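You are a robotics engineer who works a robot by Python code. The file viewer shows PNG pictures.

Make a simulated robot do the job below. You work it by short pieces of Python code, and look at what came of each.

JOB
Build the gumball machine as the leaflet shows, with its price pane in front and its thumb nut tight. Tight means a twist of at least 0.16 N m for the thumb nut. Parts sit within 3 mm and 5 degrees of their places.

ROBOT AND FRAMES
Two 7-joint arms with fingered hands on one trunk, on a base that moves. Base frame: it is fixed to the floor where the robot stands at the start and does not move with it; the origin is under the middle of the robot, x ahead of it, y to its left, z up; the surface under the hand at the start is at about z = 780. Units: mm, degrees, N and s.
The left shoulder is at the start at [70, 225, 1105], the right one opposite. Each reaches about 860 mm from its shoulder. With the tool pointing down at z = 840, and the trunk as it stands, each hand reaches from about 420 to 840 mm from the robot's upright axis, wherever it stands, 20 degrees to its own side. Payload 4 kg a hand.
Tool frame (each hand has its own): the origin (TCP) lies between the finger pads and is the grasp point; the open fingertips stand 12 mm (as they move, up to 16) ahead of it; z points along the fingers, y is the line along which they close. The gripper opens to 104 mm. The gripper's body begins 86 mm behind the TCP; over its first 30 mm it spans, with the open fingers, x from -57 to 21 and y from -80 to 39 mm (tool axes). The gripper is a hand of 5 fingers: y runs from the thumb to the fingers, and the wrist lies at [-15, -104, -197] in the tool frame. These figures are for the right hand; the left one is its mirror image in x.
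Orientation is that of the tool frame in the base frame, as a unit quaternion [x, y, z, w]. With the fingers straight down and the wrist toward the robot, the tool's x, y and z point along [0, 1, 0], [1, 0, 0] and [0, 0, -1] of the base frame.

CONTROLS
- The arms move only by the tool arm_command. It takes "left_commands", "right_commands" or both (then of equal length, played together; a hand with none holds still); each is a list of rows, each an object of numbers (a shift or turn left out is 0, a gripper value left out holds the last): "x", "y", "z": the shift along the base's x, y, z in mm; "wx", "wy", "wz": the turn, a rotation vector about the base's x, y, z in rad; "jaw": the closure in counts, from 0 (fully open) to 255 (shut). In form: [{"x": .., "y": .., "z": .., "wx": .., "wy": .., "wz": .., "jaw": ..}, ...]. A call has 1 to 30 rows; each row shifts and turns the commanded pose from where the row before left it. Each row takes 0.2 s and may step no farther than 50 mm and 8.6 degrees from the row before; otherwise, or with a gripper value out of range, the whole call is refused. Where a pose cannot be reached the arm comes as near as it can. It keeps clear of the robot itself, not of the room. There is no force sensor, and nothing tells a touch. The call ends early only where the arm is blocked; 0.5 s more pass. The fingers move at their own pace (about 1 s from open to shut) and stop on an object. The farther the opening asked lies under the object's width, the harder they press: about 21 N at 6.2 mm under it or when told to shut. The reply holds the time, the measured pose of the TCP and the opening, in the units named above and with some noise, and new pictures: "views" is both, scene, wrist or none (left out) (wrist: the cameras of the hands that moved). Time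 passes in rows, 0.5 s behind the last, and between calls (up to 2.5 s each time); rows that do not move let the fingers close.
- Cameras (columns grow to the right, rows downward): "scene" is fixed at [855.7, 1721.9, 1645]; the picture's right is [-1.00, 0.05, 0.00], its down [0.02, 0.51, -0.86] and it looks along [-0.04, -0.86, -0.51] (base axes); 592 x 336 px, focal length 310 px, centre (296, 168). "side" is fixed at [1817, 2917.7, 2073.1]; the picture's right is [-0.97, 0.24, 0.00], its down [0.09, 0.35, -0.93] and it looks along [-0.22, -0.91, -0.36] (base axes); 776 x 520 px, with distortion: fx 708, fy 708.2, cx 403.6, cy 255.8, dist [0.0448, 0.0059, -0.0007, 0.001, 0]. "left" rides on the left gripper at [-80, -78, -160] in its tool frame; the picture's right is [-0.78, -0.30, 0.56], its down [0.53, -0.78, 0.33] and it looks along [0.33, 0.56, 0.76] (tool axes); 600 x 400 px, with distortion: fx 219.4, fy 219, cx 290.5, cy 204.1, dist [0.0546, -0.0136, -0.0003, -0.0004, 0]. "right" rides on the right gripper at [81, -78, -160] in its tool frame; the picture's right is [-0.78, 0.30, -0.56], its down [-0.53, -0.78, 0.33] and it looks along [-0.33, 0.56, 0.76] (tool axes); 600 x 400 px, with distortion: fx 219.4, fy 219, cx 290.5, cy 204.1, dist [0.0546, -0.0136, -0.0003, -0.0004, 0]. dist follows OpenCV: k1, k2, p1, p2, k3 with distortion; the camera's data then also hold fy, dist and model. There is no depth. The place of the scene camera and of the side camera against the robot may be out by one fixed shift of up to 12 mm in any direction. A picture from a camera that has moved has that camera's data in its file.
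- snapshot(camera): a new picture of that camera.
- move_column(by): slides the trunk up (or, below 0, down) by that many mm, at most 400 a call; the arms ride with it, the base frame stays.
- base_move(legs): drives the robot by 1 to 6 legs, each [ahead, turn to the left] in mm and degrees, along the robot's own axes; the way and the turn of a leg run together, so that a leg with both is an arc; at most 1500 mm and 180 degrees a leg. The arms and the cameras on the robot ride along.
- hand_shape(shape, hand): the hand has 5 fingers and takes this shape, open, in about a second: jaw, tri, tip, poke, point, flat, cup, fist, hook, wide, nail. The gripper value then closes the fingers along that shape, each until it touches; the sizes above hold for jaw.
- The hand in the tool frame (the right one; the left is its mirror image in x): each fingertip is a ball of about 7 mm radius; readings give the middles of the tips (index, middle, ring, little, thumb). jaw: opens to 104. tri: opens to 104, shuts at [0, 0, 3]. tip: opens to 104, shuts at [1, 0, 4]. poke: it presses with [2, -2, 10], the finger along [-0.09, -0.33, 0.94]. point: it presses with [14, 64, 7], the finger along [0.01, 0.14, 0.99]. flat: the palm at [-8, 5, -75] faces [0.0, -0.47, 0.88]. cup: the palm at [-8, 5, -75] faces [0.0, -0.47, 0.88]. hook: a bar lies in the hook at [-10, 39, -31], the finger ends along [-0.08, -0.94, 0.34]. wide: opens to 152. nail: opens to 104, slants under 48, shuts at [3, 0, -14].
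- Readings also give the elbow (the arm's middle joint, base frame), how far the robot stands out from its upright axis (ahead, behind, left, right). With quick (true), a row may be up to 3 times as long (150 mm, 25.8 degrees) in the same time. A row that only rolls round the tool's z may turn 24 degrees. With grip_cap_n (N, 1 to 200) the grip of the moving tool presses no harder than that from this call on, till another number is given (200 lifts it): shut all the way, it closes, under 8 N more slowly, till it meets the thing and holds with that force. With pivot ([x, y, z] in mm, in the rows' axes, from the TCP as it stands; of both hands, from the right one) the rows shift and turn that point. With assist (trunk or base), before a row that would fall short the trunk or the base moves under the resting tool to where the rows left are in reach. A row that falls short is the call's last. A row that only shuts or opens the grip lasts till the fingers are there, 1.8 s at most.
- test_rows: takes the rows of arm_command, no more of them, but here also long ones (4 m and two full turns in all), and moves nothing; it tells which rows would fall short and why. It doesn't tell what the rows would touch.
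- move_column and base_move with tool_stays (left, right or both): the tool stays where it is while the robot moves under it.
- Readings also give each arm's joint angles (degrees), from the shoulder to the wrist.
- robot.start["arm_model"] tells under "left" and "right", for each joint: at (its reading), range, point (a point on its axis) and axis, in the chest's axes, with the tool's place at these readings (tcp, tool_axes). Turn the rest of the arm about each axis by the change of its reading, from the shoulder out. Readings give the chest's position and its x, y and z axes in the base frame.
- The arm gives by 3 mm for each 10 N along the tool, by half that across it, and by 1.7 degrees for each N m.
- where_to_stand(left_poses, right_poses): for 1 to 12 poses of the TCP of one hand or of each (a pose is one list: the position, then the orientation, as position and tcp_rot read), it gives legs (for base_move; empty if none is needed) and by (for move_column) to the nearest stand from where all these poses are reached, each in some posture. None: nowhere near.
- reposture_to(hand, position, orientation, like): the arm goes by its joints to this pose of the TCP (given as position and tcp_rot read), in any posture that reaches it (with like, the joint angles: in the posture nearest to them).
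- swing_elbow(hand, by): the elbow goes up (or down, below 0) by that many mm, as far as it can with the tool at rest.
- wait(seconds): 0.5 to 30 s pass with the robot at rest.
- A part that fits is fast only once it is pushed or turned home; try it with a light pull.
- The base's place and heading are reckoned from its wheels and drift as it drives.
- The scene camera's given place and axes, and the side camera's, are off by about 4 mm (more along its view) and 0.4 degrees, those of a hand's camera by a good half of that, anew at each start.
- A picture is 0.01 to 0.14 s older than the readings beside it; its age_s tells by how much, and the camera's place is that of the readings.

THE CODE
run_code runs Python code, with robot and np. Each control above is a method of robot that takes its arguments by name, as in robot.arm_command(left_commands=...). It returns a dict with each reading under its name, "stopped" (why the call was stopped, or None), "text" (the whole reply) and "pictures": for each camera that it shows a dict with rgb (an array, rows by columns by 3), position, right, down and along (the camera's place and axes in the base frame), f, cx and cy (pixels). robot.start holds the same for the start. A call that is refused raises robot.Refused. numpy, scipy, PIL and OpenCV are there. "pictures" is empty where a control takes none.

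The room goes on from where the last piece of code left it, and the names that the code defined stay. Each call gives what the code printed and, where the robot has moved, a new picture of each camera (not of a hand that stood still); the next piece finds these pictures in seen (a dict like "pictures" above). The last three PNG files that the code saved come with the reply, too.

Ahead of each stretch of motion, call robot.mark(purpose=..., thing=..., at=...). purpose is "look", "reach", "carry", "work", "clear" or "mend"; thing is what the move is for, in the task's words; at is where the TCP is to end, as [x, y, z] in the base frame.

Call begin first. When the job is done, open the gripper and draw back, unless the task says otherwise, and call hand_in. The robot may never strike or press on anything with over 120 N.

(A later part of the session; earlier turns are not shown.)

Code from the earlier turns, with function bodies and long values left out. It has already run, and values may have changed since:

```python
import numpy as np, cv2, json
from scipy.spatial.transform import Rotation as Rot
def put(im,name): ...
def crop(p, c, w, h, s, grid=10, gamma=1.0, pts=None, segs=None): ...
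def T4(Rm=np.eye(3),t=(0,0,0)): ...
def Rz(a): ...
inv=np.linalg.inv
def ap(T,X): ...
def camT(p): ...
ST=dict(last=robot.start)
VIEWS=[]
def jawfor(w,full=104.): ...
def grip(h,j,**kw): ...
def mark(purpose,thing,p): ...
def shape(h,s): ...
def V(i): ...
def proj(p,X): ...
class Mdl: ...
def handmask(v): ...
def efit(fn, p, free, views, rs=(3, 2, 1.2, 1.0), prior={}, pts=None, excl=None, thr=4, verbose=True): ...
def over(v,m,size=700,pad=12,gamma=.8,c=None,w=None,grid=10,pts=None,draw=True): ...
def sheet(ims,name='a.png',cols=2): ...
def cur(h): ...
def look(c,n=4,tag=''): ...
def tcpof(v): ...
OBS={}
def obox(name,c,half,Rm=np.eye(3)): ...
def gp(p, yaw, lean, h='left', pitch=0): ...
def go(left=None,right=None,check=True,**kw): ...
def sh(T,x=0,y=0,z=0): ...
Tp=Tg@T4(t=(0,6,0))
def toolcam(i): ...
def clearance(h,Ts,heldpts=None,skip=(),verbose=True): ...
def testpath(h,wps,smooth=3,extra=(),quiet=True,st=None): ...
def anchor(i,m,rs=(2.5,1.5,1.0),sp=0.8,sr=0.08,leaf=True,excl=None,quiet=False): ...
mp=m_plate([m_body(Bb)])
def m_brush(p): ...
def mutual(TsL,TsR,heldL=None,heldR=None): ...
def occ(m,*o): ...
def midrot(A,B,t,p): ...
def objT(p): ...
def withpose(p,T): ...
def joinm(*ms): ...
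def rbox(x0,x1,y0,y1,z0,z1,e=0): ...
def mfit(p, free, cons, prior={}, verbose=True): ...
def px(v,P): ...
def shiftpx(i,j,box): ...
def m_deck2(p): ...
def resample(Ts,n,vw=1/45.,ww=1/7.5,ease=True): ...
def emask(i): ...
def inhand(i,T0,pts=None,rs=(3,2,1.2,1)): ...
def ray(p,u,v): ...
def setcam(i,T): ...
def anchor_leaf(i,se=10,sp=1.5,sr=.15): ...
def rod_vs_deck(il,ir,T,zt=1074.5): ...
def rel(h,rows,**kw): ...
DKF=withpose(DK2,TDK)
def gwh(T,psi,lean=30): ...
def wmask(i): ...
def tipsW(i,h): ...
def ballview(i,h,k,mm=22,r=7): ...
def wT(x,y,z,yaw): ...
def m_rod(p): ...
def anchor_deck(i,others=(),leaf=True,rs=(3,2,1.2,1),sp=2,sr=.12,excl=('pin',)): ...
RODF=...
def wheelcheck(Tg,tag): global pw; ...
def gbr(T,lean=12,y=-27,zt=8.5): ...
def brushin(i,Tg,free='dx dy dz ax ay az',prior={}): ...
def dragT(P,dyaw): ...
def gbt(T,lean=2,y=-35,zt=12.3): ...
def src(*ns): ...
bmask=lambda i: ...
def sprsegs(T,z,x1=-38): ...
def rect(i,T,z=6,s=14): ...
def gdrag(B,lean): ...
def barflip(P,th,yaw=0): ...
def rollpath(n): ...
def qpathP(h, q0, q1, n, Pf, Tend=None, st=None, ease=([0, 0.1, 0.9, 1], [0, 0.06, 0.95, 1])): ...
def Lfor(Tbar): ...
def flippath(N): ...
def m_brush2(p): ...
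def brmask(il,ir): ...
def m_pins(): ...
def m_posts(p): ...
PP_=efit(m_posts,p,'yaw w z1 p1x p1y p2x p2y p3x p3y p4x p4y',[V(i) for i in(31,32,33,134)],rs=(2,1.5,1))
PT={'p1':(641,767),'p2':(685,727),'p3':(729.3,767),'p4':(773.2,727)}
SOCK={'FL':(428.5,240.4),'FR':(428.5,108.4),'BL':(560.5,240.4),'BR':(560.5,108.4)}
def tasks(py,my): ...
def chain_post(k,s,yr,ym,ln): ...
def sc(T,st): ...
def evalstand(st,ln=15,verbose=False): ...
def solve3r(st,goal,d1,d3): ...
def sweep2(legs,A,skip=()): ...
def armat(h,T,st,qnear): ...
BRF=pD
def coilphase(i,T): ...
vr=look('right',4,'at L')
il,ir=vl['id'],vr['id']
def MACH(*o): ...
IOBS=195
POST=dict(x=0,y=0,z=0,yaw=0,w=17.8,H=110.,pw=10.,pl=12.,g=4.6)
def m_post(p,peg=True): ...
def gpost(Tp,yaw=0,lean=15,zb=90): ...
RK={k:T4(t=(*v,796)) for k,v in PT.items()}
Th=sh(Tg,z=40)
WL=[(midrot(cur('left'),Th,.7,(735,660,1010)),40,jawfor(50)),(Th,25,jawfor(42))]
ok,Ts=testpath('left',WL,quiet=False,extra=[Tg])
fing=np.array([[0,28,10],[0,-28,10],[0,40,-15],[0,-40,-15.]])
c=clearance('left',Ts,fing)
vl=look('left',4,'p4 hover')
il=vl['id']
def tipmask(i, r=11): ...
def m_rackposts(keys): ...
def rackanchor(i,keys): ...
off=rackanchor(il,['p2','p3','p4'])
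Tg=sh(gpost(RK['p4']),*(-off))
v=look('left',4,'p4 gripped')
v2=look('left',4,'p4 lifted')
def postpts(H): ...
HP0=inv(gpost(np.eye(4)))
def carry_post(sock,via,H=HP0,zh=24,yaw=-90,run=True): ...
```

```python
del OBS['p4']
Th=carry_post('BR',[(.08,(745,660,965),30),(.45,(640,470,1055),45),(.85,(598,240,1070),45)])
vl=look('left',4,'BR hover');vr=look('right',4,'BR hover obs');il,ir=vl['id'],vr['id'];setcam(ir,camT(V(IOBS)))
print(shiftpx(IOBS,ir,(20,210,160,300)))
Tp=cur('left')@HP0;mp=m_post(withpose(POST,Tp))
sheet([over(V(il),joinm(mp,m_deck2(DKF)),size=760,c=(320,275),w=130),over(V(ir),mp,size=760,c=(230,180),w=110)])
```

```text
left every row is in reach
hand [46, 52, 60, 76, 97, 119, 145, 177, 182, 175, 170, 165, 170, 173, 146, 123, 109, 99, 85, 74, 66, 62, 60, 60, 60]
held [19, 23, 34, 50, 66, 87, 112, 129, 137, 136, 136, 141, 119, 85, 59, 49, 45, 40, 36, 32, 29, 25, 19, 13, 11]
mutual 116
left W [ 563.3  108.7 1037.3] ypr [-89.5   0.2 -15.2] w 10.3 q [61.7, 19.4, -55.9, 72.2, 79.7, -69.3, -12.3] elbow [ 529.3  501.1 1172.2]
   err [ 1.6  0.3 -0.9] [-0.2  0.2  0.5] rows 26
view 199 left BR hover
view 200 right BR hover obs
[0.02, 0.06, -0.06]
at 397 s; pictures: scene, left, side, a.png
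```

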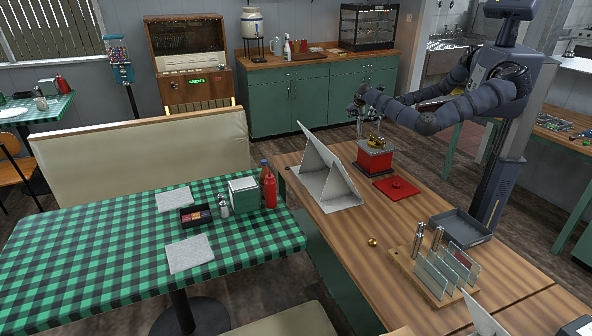

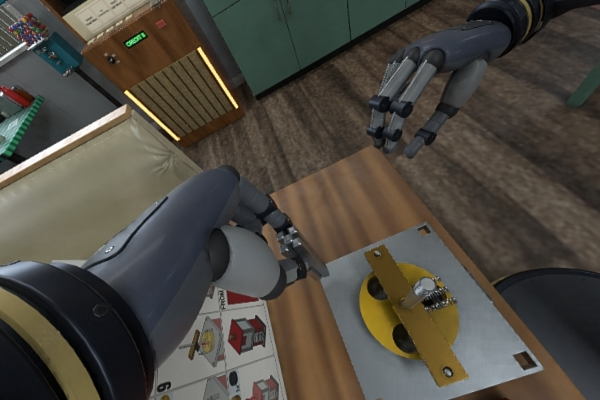

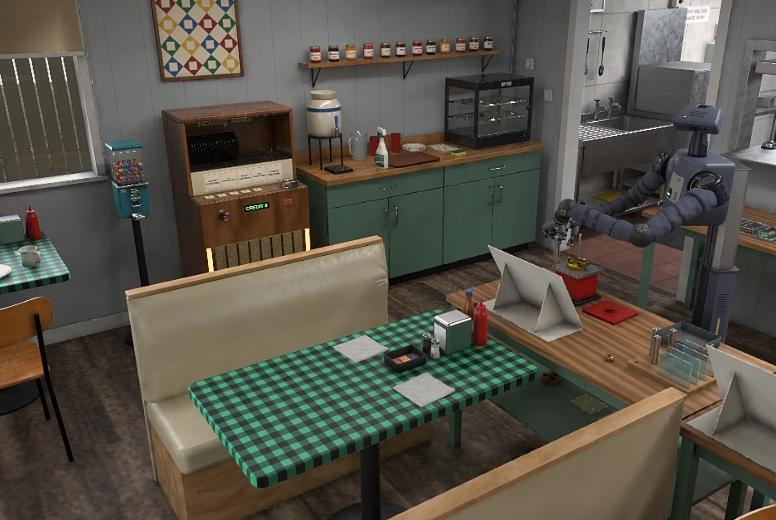

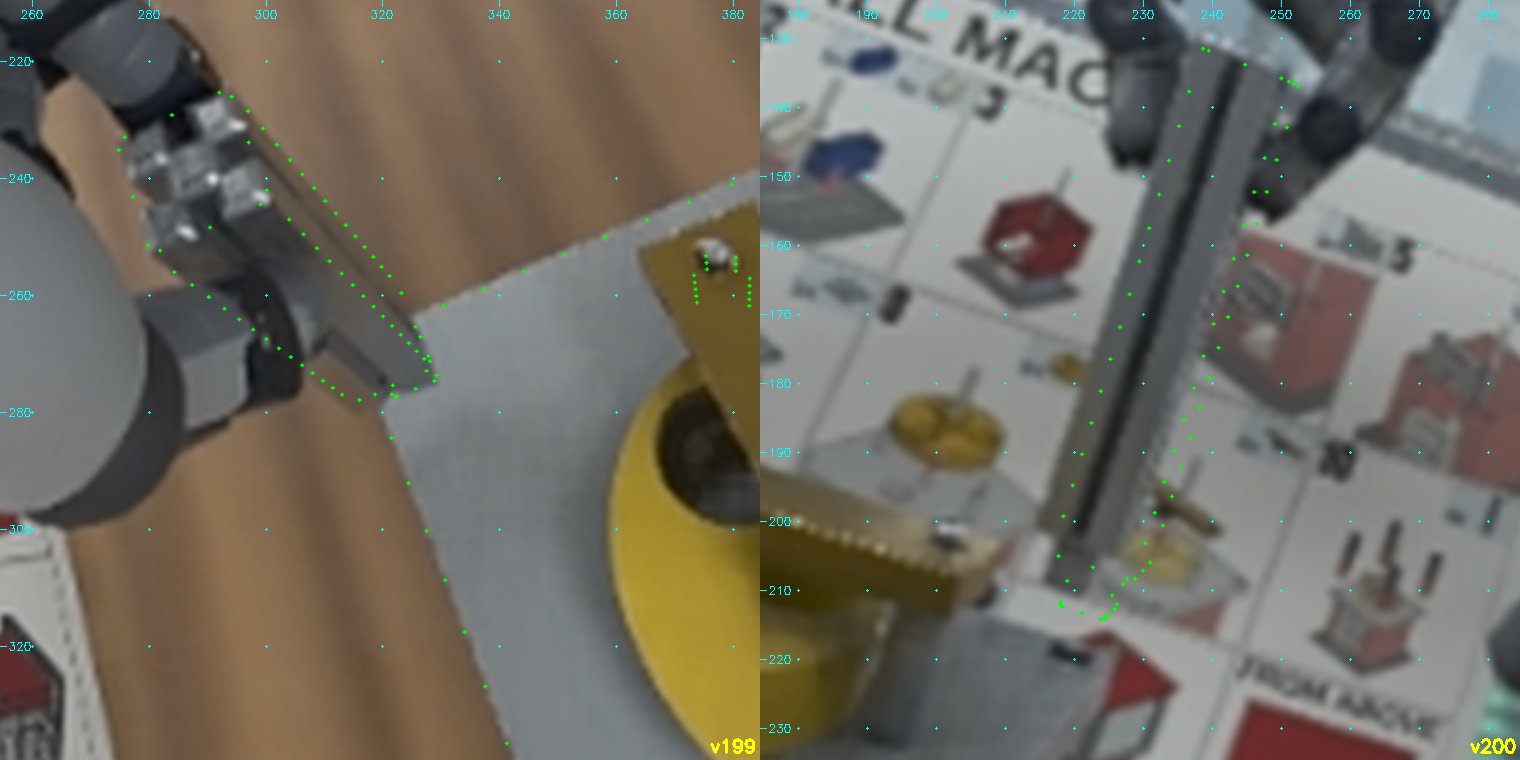

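```python
PLACED=[]
def placed_m(): return [m_post(withpose(POST,T),peg=False) for T in PLACED]
def machanchor(il,extra=()):
    tipmask(il);oc=[*MACH(),*placed_m(),*extra]
    anchor(il,[occ(m_deck2(DKF),m_rod(RODF),*oc),occ(m_brush(BRF),m_rod(RODF),*placed_m(),*extra)],rs=(3,2,1.2,1),sp=2,sr=.1,leaf=True,excl=['pin','hole','big','top','post'])
    print('true-read',tcpof(V(il))[:3,3]-cur('left')[:3,3])
def obsmask(ir,il):
    # the left fingers as the observer sees them
    m=handmask(V(ir)).copy();T=tcpof(V(il));tp=np.array(VIEWS[il]['tips'])
    for k in(0,1,4):
        if tp[k][2]<-30: continue
        a=ap(T,tp[k]);b=ap(T,tp[k]+[0,np.sign(tp[k][1])*18,-35]);d=(a-V(ir)['position'])@V(ir)['along']
        cv2.line(m,tuple(int(t) for t in px(V(ir),a)),tuple(int(t) for t in px(V(ir),b)),1,int(2*219*10/d)+3)
    VIEWS[ir]['raw']['mask']=m
def postfit(il,ir,Tg,free='dx dy dz ax ay az',rs=(4,2.5,1.5,1),pr={},extra=()):
    obsmask(ir,il)
    oc=[*MACH(),m_rod(RODF),m_deck2(DKF),*placed_m()]
    p=efit(lambda p:occ(m_post(p),*oc),withpose(POST,Tg),free,[V(il),V(ir)],rs=rs,prior=pr);T=objT(p)
    print('post',T[:3,3],'ypr',Rot.from_matrix(T[:3,:3]).as_euler('ZYX',degrees=True),'tip',ap(T,[0,0,-p['pl']]));return p,T
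machanchor(il,[mp])
p,Tp=postfit(il,ir,sh(tcpof(V(il))@HP0,z=2,y=2))
p,Tp=postfit(il,ir,Tp,'dx dy dz ax ay az w pw pl H',rs=(2.5,1.5,1))
sheet([over(V(il),joinm(m_post(p),m_deck2(DKF)),size=760,c=(305,255),w=80),over(V(ir),m_post(p),size=760,c=(230,172),w=100)])
```

```text
anchor 199 n [30, 65] 69 shift W [1.83, 0.69, 1.59] rot [0.07, 0.34, -0.05] med 0.05
true-read [0.7 0.8 1.3]
dx=-0.95(0.24) dy=3.05(0.14) dz=0.07(0.23) ax=1.71(0.18) ay=-0.66(0.20) az=7.01(0.53)
   n/medres: [(199, 37, 0.23), (200, 50, 0.22)]
post [561.  114.4 947.5] ypr [-82.6   1.6   0.2] tip [561.  114.7 935.5]
dx=-0.50(0.28) dy=-0.19(0.14) dz=0.39(0.66) ax=-0.46(0.21) ay=0.04(0.22) az=-0.18(0.56) w=17.14(0.21) pw=9.43(0.44) pl=12.53(0.73) H=107.43(0.72)
   n/medres: [(199, 36, 0.16), (200, 51, 0.14)]
post [560.5 114.2 947.8] ypr [-82.8   1.1   0.1] tip [560.5 114.4 935.3]
at 397 s; pictures: a.png
```

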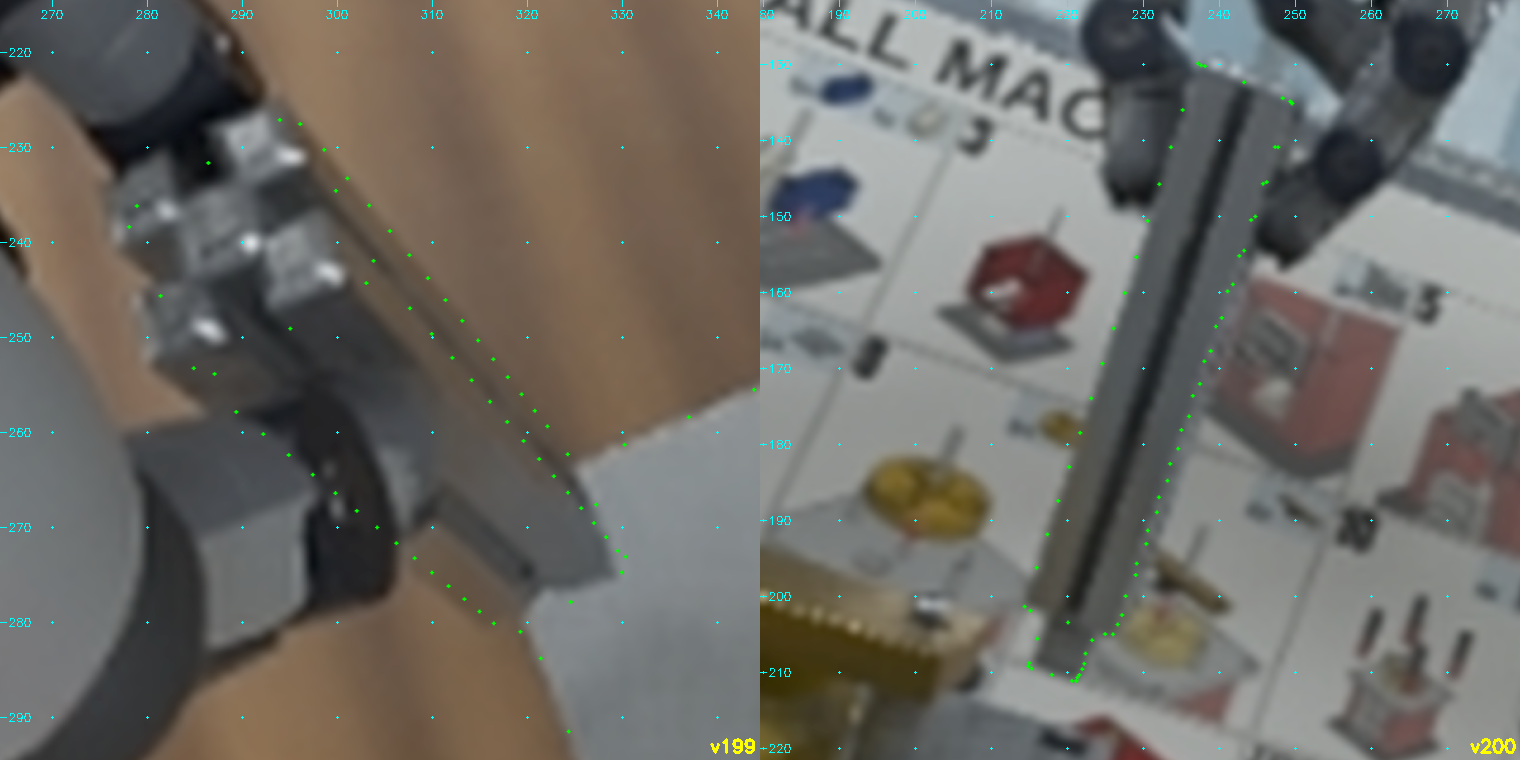

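```python
def enh(v,c,w,size=760,pts=None,segs=None,sat=1.6):
    x0,y0=int(c[0]-w/2),int(c[1]-w/2);a=v['rgb'].astype(float);r=a[max(y0,0):y0+w,max(x0,0):x0+w]
    lo,hi=np.percentile(r,[1,99.3]);b=(a-lo)/(hi-lo)*255;g=b.mean(2,keepdims=True);b=np.clip(g+(b-g)*sat,0,255).astype(np.uint8)
    return crop(dict(v,rgb=b),c,w,w,size/w,grid=5 if w<=70 else 10,pts=pts,segs=segs)
def pedges(T,w=18,H=110,pw=10,pl=12):
    a=w/2;b=pw/2;S=[]
    for i,j in((1,1),(1,-1),(-1,-1),(-1,1)): S.append(ap(T,np.array([[i*a,j*a,0],[i*a,j*a,H]])))
    for z,k in((0,a),(H,a),(-pl,b)): S.append(ap(T,np.array([[k,k,z],[k,-k,z],[-k,-k,z],[-k,k,z],[k,k,z]])))
    return S
sheet([enh(V(il),(304,253),64),enh(V(198),(304,253),64),enh(V(ir),(222,205),36),enh(V(ir),(241,140),36)])
```

```text
at 397 s; pictures: a.png
```

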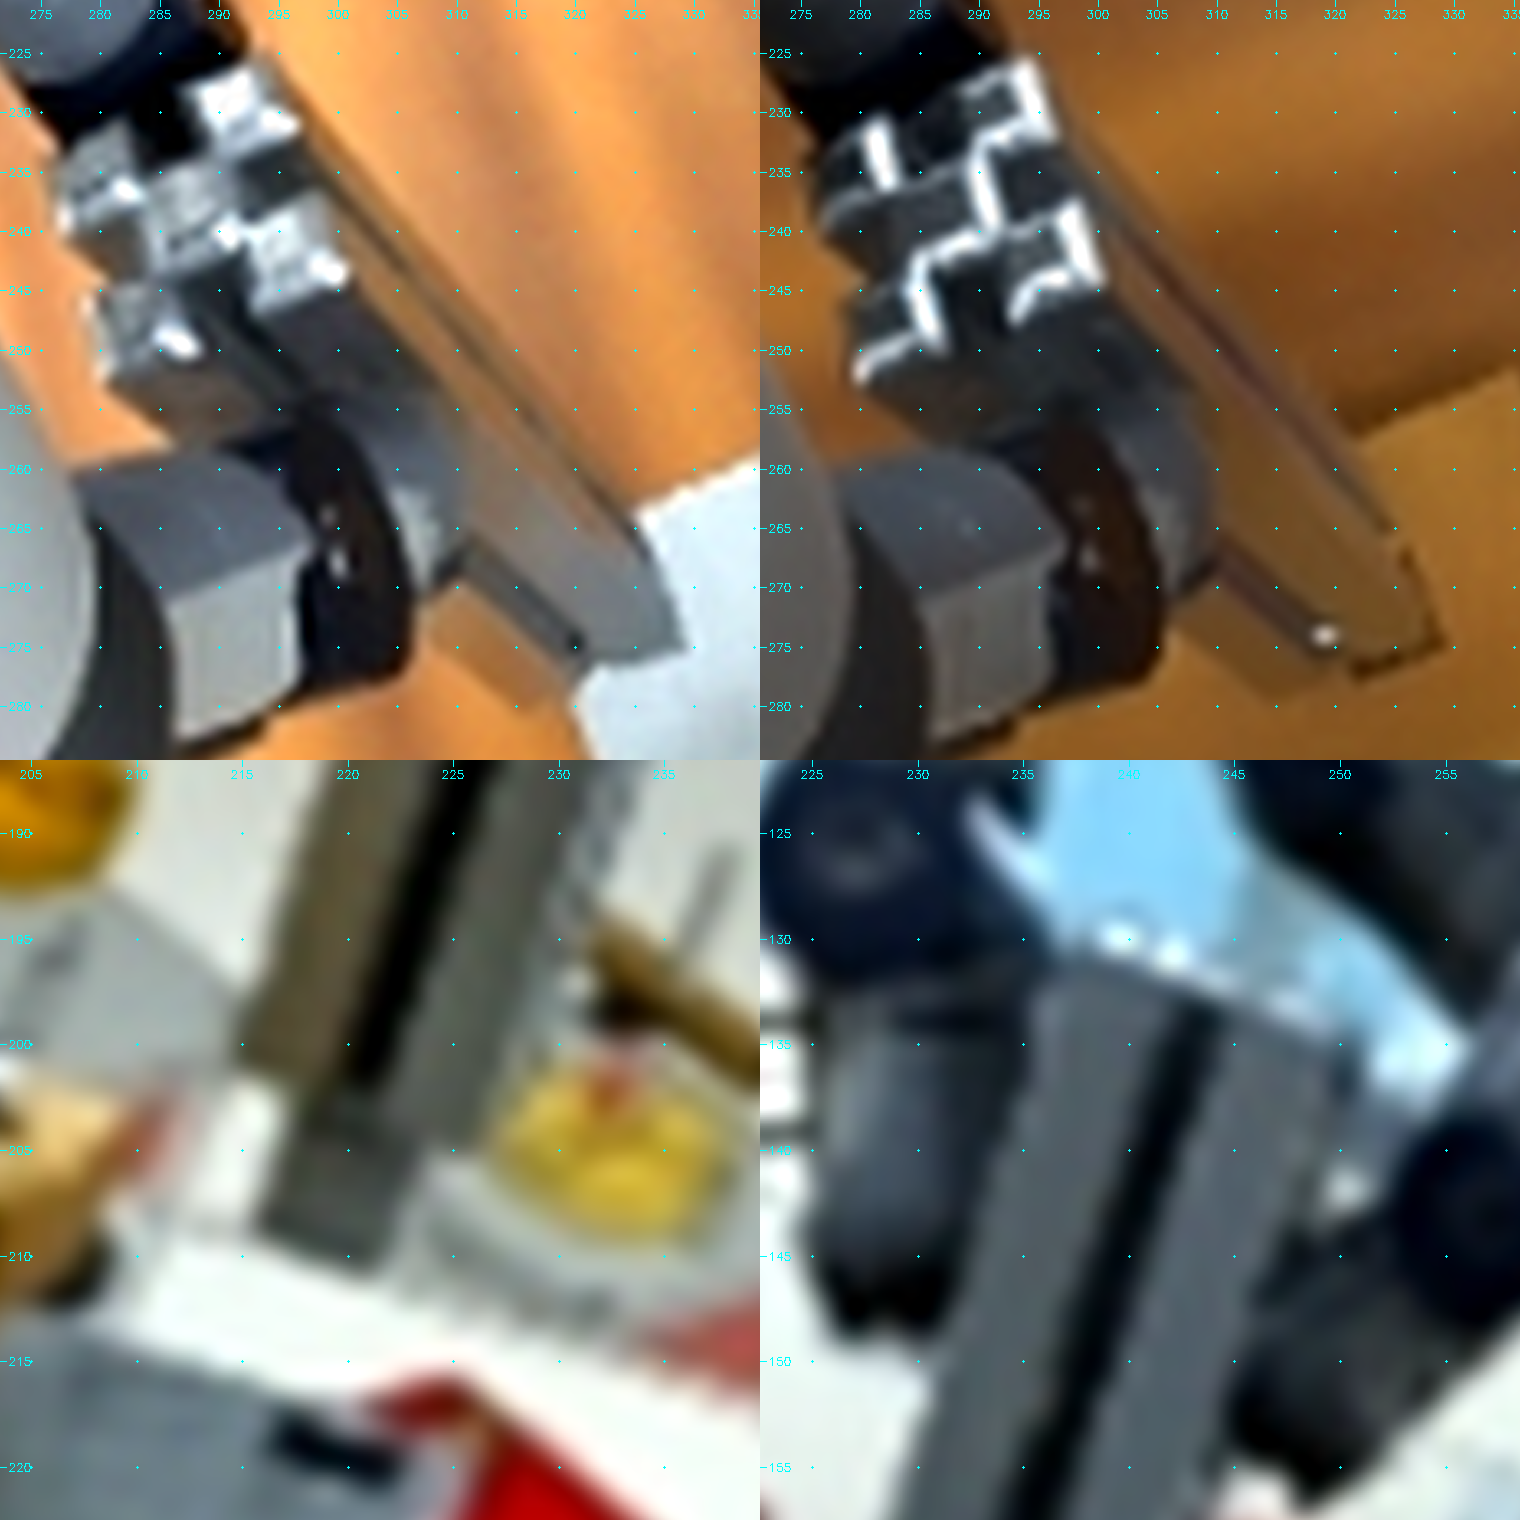

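```python
def PC_(i,j,top): return lambda p:[[i*p['w']/2,j*p['w']/2,p['H'] if top else 0]]
def pbody(p): a=p['w']/2;return rbox(-a,a,-a,a,0,p['H'])
def ppeg(p): b=p['pw']/2;return rbox(-b,b,-b,b,-p['pl'],5)
vL,vR=V(il),V(ir)
cons=[(vL,'pt',PC_(-1,-1,1),[(301.2,244.8)],.5),(vL,'pt',PC_(-1,1,1),[(280.6,253)],.5),(vL,'pt',PC_(1,-1,1),[(293.8,225.2)],.7),(vL,'pt',PC_(1,1,1),[(275.3,234)],.7),
(vL,'pt',lambda p:[[0,0,p['H']]],[(287.7,238.4)],.4),(vL,'pt',PC_(-1,-1,0),[(329.5,275.6)],.3),(vL,'pt',PC_(-1,1,0),[(316,280.3)],.6),(vL,'hull',pbody,[(325.4,264.6),(327.4,270),(325,276.6),(310,275.2)],.3),
(vR,'hull',pbody,[(214.9,200),(218.4,190),(230.2,152.5),(226.6,203.5),(229.2,196.5),(215.5,201.7),(225,205.1),(241,131.8),(248,134.5)],.3),
(vR,'hull',ppeg,[(216.1,206.5),(222.7,207.5),(217,209.4),(220.5,210.6)],.3)]
p=mfit(withpose(dict(POST,w=18),Tp),'dx dy dz ax ay az w pw pl H',cons,prior=dict(w=(18,.3),H=(110,1),pw=(10,.5),pl=(12,1.5)));Tp2=objT(p)
print('post',Tp2[:3,3],'ypr',Rot.from_matrix(Tp2[:3,:3]).as_euler('ZYX',degrees=True),'tip',ap(Tp2,[0,0,-p['pl']]))
sheet([enh(vL,(304,253),64,segs=pedges(Tp2)),enh(vR,(230,172),100,segs=pedges(Tp2))])
```

```text
dx=0.90(0.27) dy=-0.78(0.34) dz=-0.18(0.34) ax=0.59(0.26) ay=0.80(0.21) az=-7.62(1.27) w=17.19(0.35) pw=9.21(0.77) pl=11.85(0.47) H=107.42(0.48)
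  res [-1.0, -1.6, 0.6, -0.3, 0.7, 0.7, 0.5, 0.3, 0.1, 1.3, 0.2, -1.4, 0.1, 0.8, -0.2, 0.3, 1.4, 2.0, 0.8, 1.2, -1.3, 2.3, 4.6, -0.3, 0.0, 1.0, 0.2, 0.4, 2.5, -0.1, 0.1, -2.7, -2.6, -1.6, -0.1]
post [561.4 113.4 947.7] ypr [-90.4   1.8  -0.7] tip [561.2 113.8 935.8]
at 397 s; pictures: a.png
```

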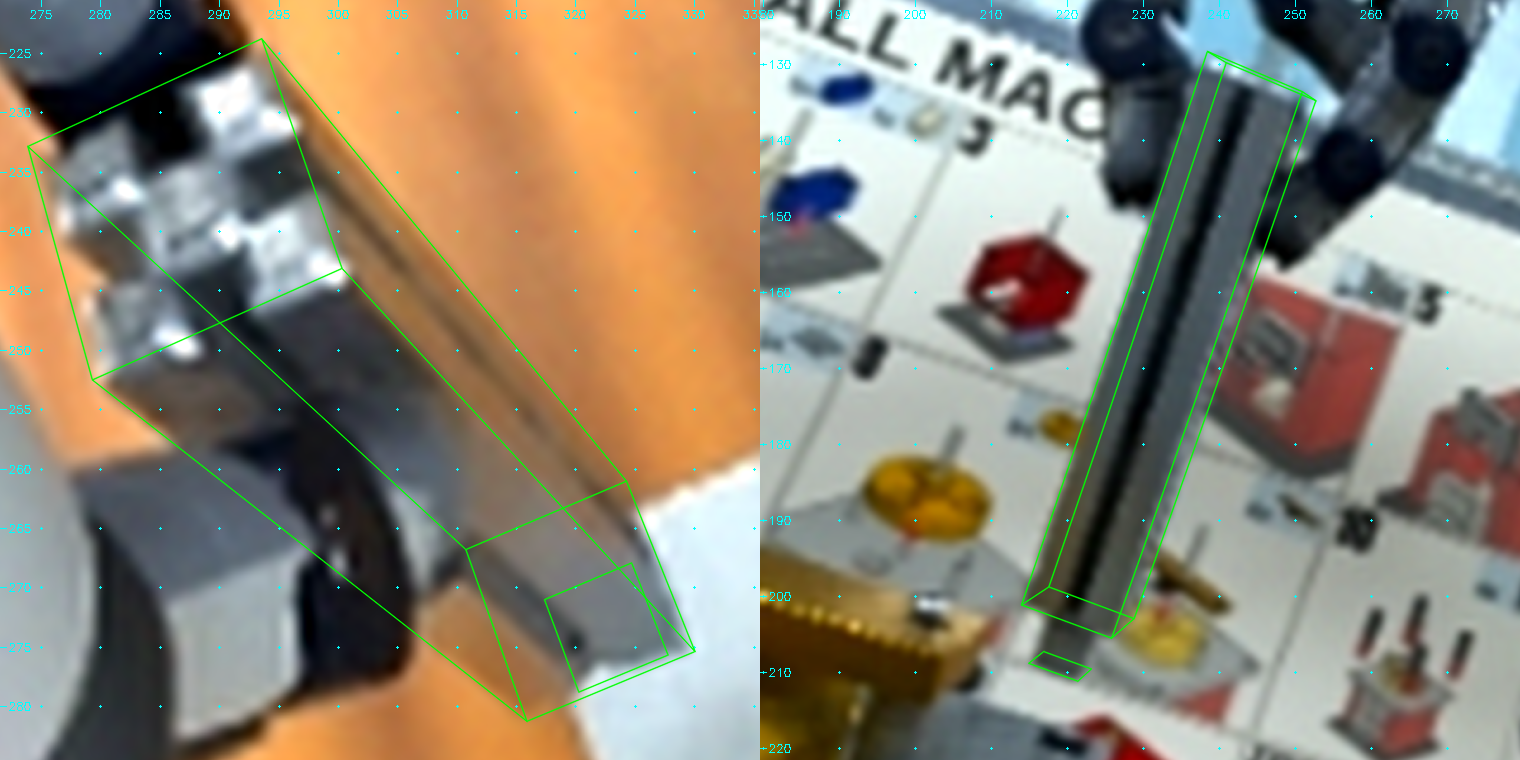

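```python
p=mfit(p,'dx dy dz ax ay az w pw pl H',cons,prior=dict(w=(17.3,.6),H=(108,2),pw=(9.5,.8),pl=(12,1.5)));Tp2=objT(p)
POST.update(w=17.,H=108.,pw=9.4,pl=12.)
p=mfit(withpose(POST,Tp2),'dx dy dz ax ay az',cons);Tp2=objT(p);print('post',Tp2[:3,3],'ypr',Rot.from_matrix(Tp2[:3,:3]).as_euler('ZYX',degrees=True),'tip',ap(Tp2,[0,0,-p['pl']]))
HP1=inv(tcpof(V(il)))@Tp2
def toward(Tnow,Tt,v=4,w=1.2,hold=1):
    go(left=[(Tt@inv(Tnow)@cur('left'),v,255,w)],hold=hold)
Tt=T4(Rz(-90),(*SOCK['BR'],921+12+3.5));toward(Tp2,Tt)
def shots(tag):
    global il,ir,vL,vR
    il=look('left',4,tag)['id'];ir=look('right',4,tag+' obs')['id'];setcam(ir,camT(V(IOBS)));vL,vR=V(il),V(ir)
shots('BR low');machanchor(il,[m_post(withpose(POST,Tt))]);vL=V(il)
Tk=tcpof(vL)@HP1;print('by hand',Tk[:3,3],ap(Tk,[0,0,-12]),shiftpx(199,il,(276,226,300,252)))
p,Tp=postfit(il,ir,Tk,rs=(1.5,1),pr=dict(az=.5,ax=.3,ay=.3))
def pe(T): return pedges(T,POST['w'],POST['H'],POST['pw'],POST['pl'])
def socksegs(k): return [ap(T4(t=(*SOCK[k],921)),np.array([[5.3,5.3,0],[5.3,-5.3,0],[-5.3,-5.3,0],[-5.3,5.3,0],[5.3,5.3,0]]))]
sheet([enh(vL,(304,253),64,segs=pe(Tp)),enh(vR,px(vR,(*SOCK['BR'],926)),30,segs=pe(Tp)[4:]+socksegs('BR'))])
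```

```text
dx=0.73(0.26) dy=-0.58(0.28) dz=-0.10(0.35) ax=0.65(0.25) ay=0.94(0.22) az=-7.98(1.34) w=16.84(0.35) pw=8.50(0.65) pl=11.98(0.48) H=107.27(0.48)
  res [-1.6, -1.4, 0.7, -0.7, 0.6, 1.2, 0.9, 0.5, 0.1, 1.6, 0.1, -1.2, 0.5, 0.6, -0.2, 0.2, 1.5, 1.2, 1.0, 1.3, -1.5, 1.5, 3.7, -0.6, -0.1, 0.8, 0.0, 0.0, 1.1, -0.1, 0.1, -0.8, -0.4, -1.3, -0.0]
dx=0.14(0.22) dy=-0.16(0.28) dz=-0.14(0.25) ax=-0.20(0.24) ay=-0.18(0.19) az=0.41(1.28)
  res [-1.2, -1.7, 0.7, -0.5, 0.6, 0.8, 0.6, 0.4, 0.1, 1.3, 0.1, -1.5, 0.3, 0.7, -0.4, 0.1, 1.3, 1.6, 0.6, 1.2, -1.1, 2.1, 4.1, -0.2, 0.1, 2.2, 1.5, 0.7, 2.7, 0.4, 0.6]
post [561.4 113.4 947.6] ypr [-90.4   1.7  -0.6] tip [561.2 113.8 935.6]
left W [ 560.2  105.3 1026.1] ypr [-90.    1.8 -14.9] w 10.3 q [59.8, 19.6, -55.7, 73.0, 79.0, -67.0, -13.2] elbow [ 523.9  508.1 1162.5]
   err [-1.3 -1.  -0.2] [ 0.2  0.3 -0.4] rows 6
view 201 left BR low
view 202 right BR low obs
anchor 201 n [29, 55] 61 shift W [0.67, 1.4, 0.98] rot [-0.03, 0.14, -0.06] med 0.06
true-read [0.3 1.6 0.8]
by hand [558.7 108.5 935.8] [558.6 108.5 923.8] [0.02, -0.06, 0.0]
dx=-0.33(0.21) dy=0.16(0.14) dz=0.77(0.21) ax=-0.05(0.15) ay=-0.08(0.18) az=-0.57(0.71)
   n/medres: [(201, 29, 0.12), (202, 56, 0.25)]
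post [558.3 108.6 936.5] ypr [-90.9   0.1  -0. ] tip [558.3 108.7 924.5]
at 398 s; pictures: scene, left, side, a.png
```

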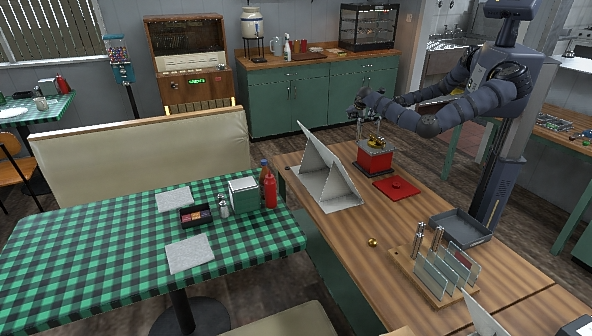

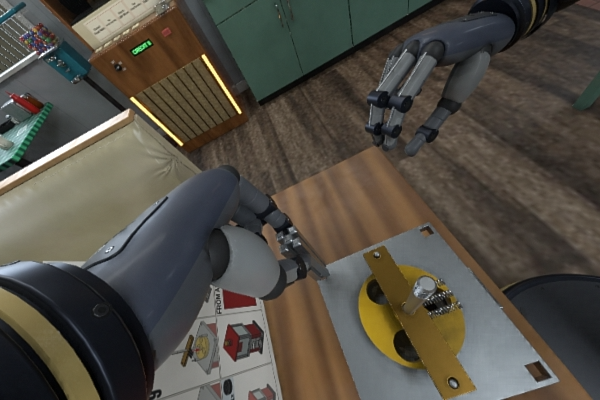

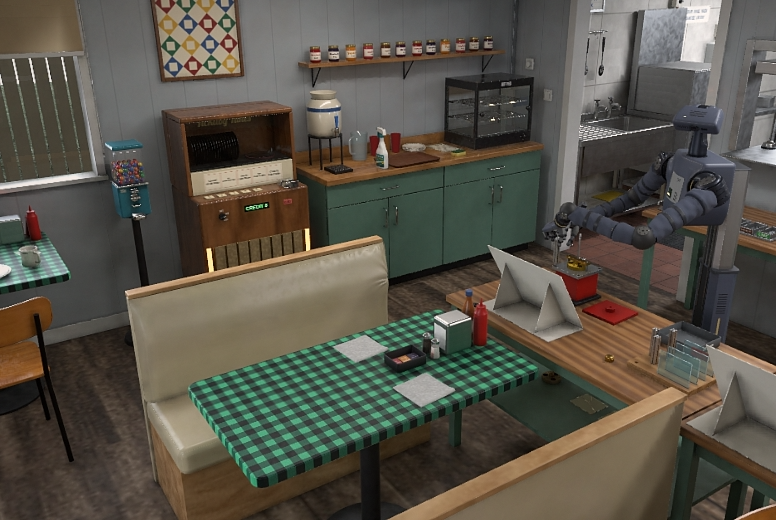

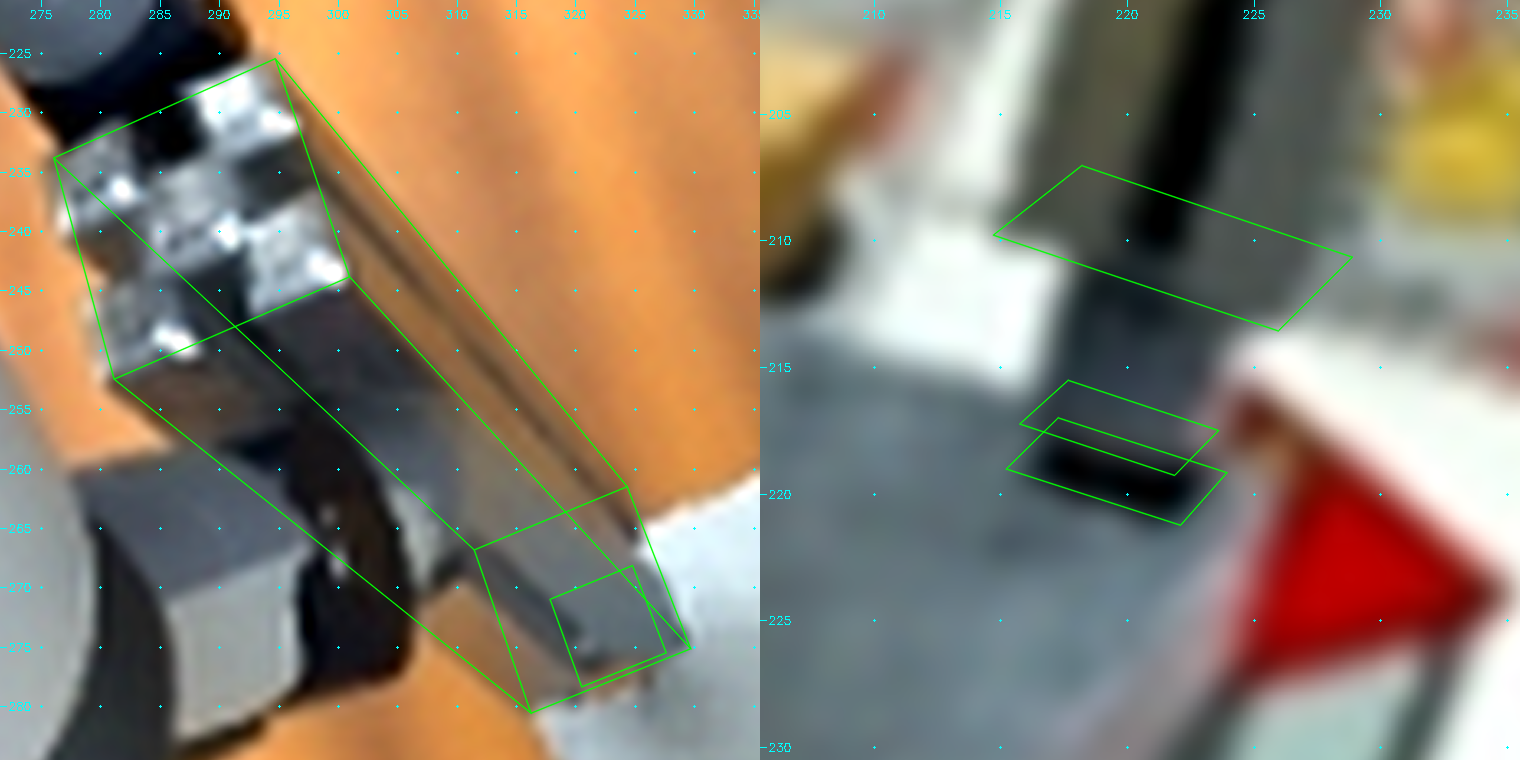

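```python
def m_corner(p,k):
    m=Mdl();sx=1 if k[0]=='B' else -1;sy=1 if k[1]=='L' else -1;m.T=T4(t=(494.5+p['dx'],174.4+p['dy'],920.9));a=DKF['a']/2
    m.seg((sx*a,sy*(a-12),0),(sx*a,sy*(a-70),0),14,tag='e');m.seg((sx*(a-12),sy*a,0),(sx*(a-70),sy*a,0),14,tag='e');return m.fin()
def cornercheck(k,Tp):
    return efit(lambda p:occ(m_corner(p,k),m_post(withpose(POST,Tp)),*MACH(),*placed_m()),dict(dx=0.,dy=0.),'dx dy',[V(il)],rs=(1.5,1))
cornercheck('BR',Tp)
def poststate(k,tag,H,show_=True):
    global vL
    shots(tag);Tk=cur('left')@H;machanchor(il,[m_post(withpose(POST,Tk))]);vL=V(il)
    Tk=tcpof(vL)@H;print('by hand',Tk[:3,3],'tip',ap(Tk,[0,0,-12]))
    p,Tp=postfit(il,ir,Tk,rs=(1.5,1),pr=dict(az=.5,ax=.5,ay=.5));cornercheck(k,Tp)
    print('tip - socket',ap(Tp,[0,0,-12])-[*SOCK[k],921])
    if show_: sheet([enh(vL,(304,253),64,segs=pe(Tp)),enh(vR,px(vR,(*SOCK[k],926)),30 if k[0]=='B' else 50,segs=pe(Tp)[4:]+socksegs(k))])
    return Tp
rel('left',[(1.1,-.1,-.7),(1.1,-.1,-.8),(0,0,0)])
Tp=poststate('BR','BR low2',HP1)
```

```text
dx=-0.14(0.11) dy=-0.16(0.12)
   n/medres: [(201, 27, 0.09)]
left W [ 562.3  106.1 1024.3] ypr [-90.    1.9 -15. ] w 10.3 q [59.8, 19.5, -55.6, 72.4, 79.2, -66.9, -13.8] elbow [ 524.1  509.1 1157.9]
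view 203 left BR low2
view 204 right BR low2 obs
anchor 203 n [27, 58] 61 shift W [1.52, 0.8, 1.78] rot [-0.01, 0.25, -0.04] med 0.06
true-read [0.7 1.1 1.5]
by hand [561.  108.6 934.8] tip [560.9 108.6 922.8]
dx=0.48(0.22) dy=0.19(0.15) dz=0.01(0.21) ax=-0.05(0.21) ay=-0.69(0.17) az=-0.49(0.69)
   n/medres: [(203, 30, 0.22), (204, 55, 0.24)]
post [561.5 108.8 934.8] ypr [-90.8   0.1   0.4] tip [561.5 108.8 922.8]
dx=0.10(0.11) dy=-0.19(0.11)
   n/medres: [(203, 28, 0.07)]
tip - socket [1.  0.4 1.8]
at 399 s; pictures: scene, side, a.png
```

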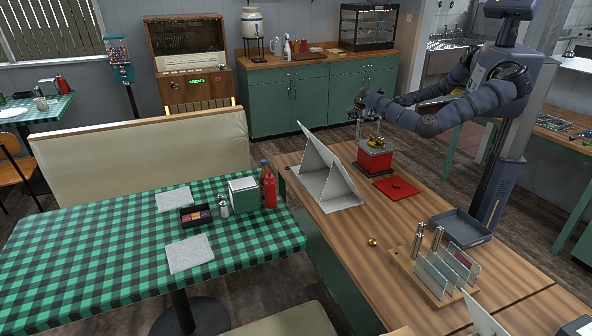

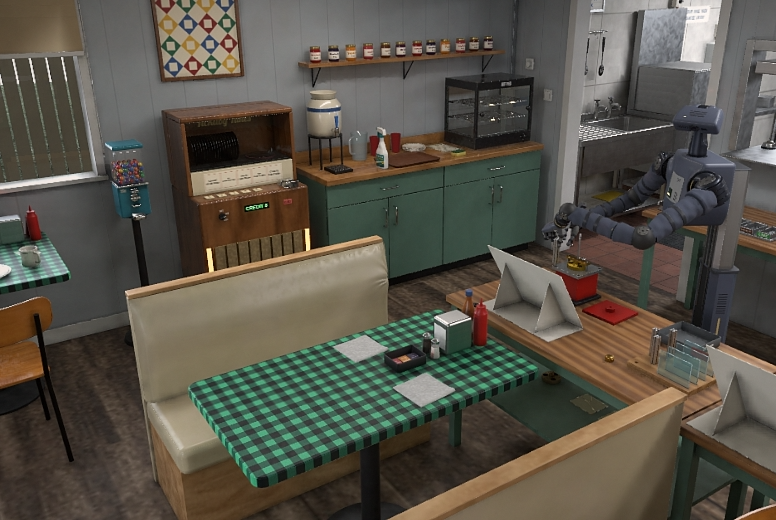

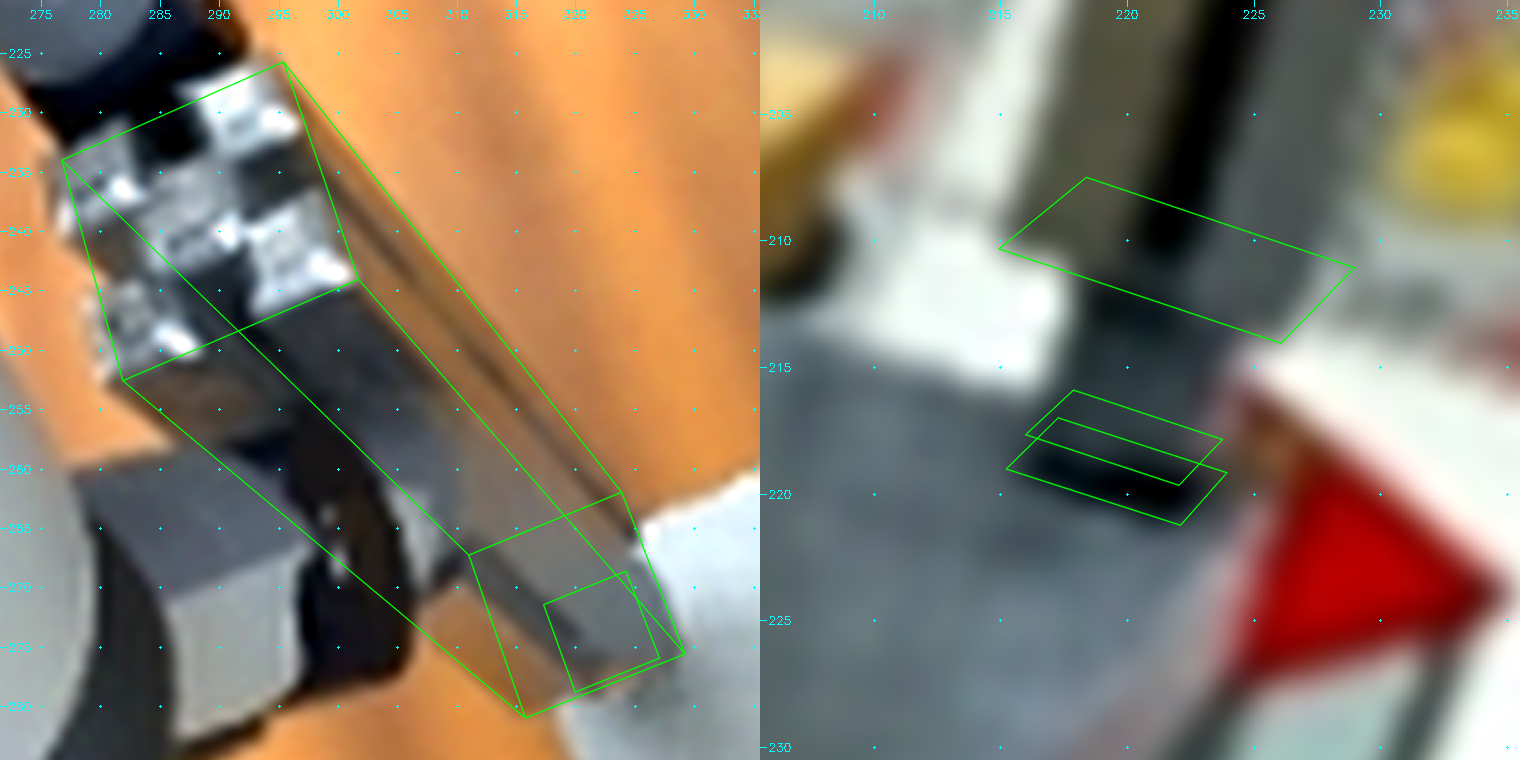

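```python
iprev=il
rel('left',[(-.4,-.4,-1),(0,0,-1.5),(0,0,-2),(0,0,-2)])
shots('BR in');print(shiftpx(iprev,il,(276,226,300,252)),ST['last']['left_fingertips'])
sheet([enh(vL,(304,253),64),enh(vR,px(vR,(*SOCK['BR'],926)),30,segs=socksegs('BR'))])
```

```text
left W [ 561.6  105.4 1018.1] ypr [-90.1   1.9 -14.9] w 10.5 q [59.2, 19.3, -55.8, 72.0, 78.9, -66.3, -14.3] elbow [ 523.8  505.6 1158.7]
view 205 left BR in
view 206 right BR in obs
[0.08, -0.38, 0.06] [[-1.6, 11.4, 4.2], [9.1, -2.3, -58.3], [24.7, -4.6, -66.7], [36.7, -6.5, -69.8], [-0.1, -15.6, 3.3]]
at 400 s; pictures: scene, left, side, a.png
```

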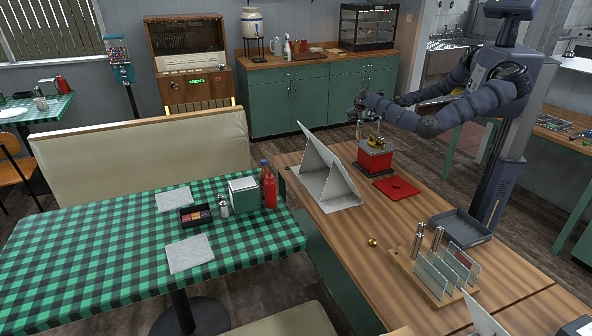

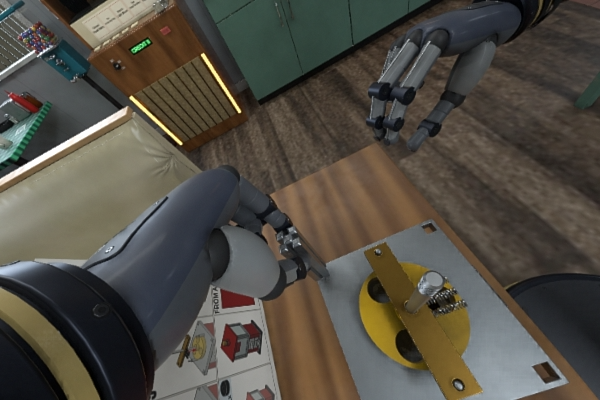

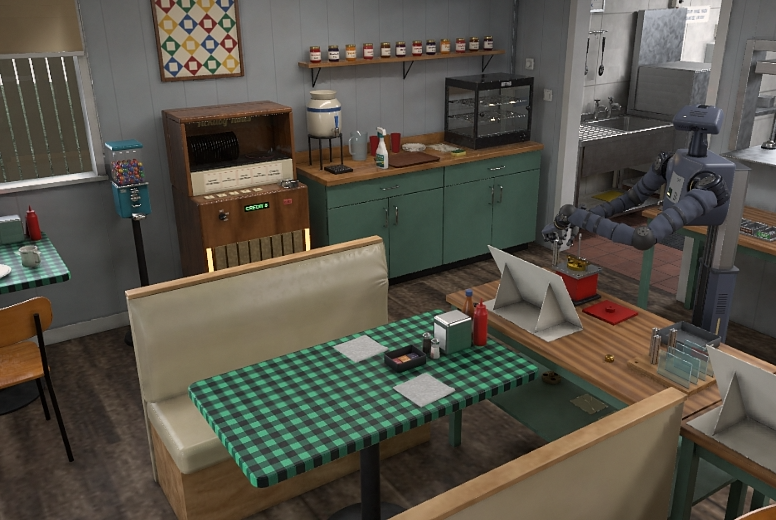

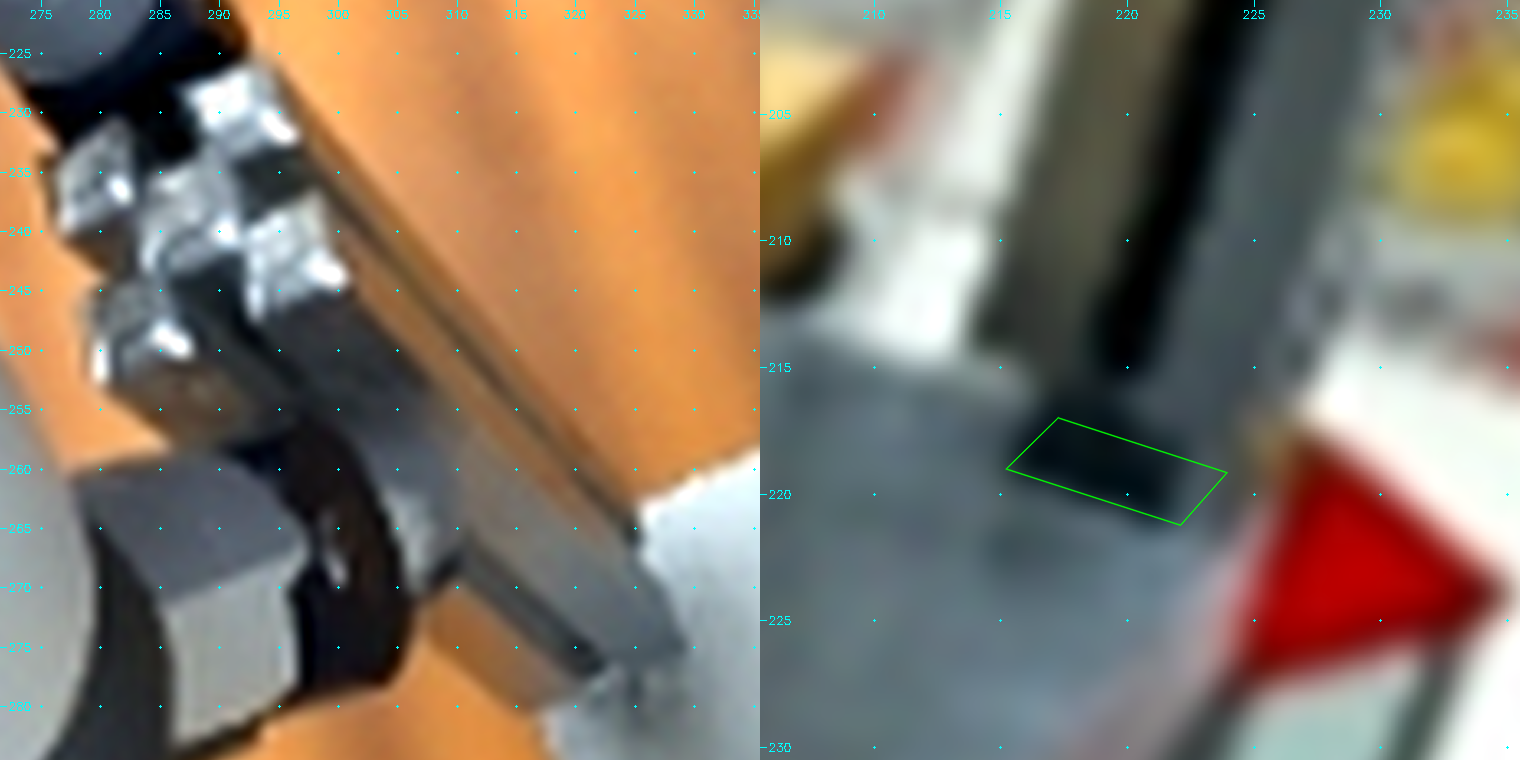

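```python
mark('work','post',sh(cur('left'),z=-9.5))
rel('left',[(0,0,-3),(0,0,-3),(0,0,-2),(0,0,-1.8),(0,0,0)])
shots('BR pushed');print(shiftpx(iprev,il,(276,226,300,252)),ST['last']['left_fingertips'])
machanchor(il,[m_post(withpose(POST,T4(t=(*SOCK['BR'],921))))]);vL=V(il)
p,Tp=postfit(il,ir,T4(Rz(-90),(*SOCK['BR'],921)),rs=(2,1.5,1),pr=dict(az=.5))
sheet([enh(vL,(304,253),64,segs=pe(Tp)),enh(vR,(228,180),100,segs=pe(Tp)[4:6])])
```

```text
left W [ 560.6  105.3 1009.6] ypr [-90.    1.9 -14.9] w 10.9 q [58.5, 19.1, -55.9, 71.5, 78.7, -65.6, -14.9] elbow [ 519.6  507.6 1154.2]
view 207 left BR pushed
view 208 right BR pushed obs
[0.06, -0.38, -0.25] [[-1.6, 11.4, 4.2], [9.1, -2.3, -58.3], [24.7, -4.6, -66.7], [36.7, -6.5, -69.8], [-0.1, -15.6, 3.3]]
anchor 207 n [22, 49] 52 shift W [1.21, 0.66, 1.79] rot [-0.01, 0.23, -0.0] med 0.07
true-read [0.6 0.9 1.5]
dx=-0.41(0.27) dy=0.24(0.23) dz=-1.51(0.28) ax=0.74(0.25) ay=-0.38(0.21) az=-2.04(0.75)
   n/medres: [(207, 25, 0.11), (208, 39, 0.18)]
post [560.1 108.6 919.5] ypr [-92.    0.7   0.4] tip [560.2 108.8 907.5]
at 401 s; pictures: scene, left, side, a.png
```

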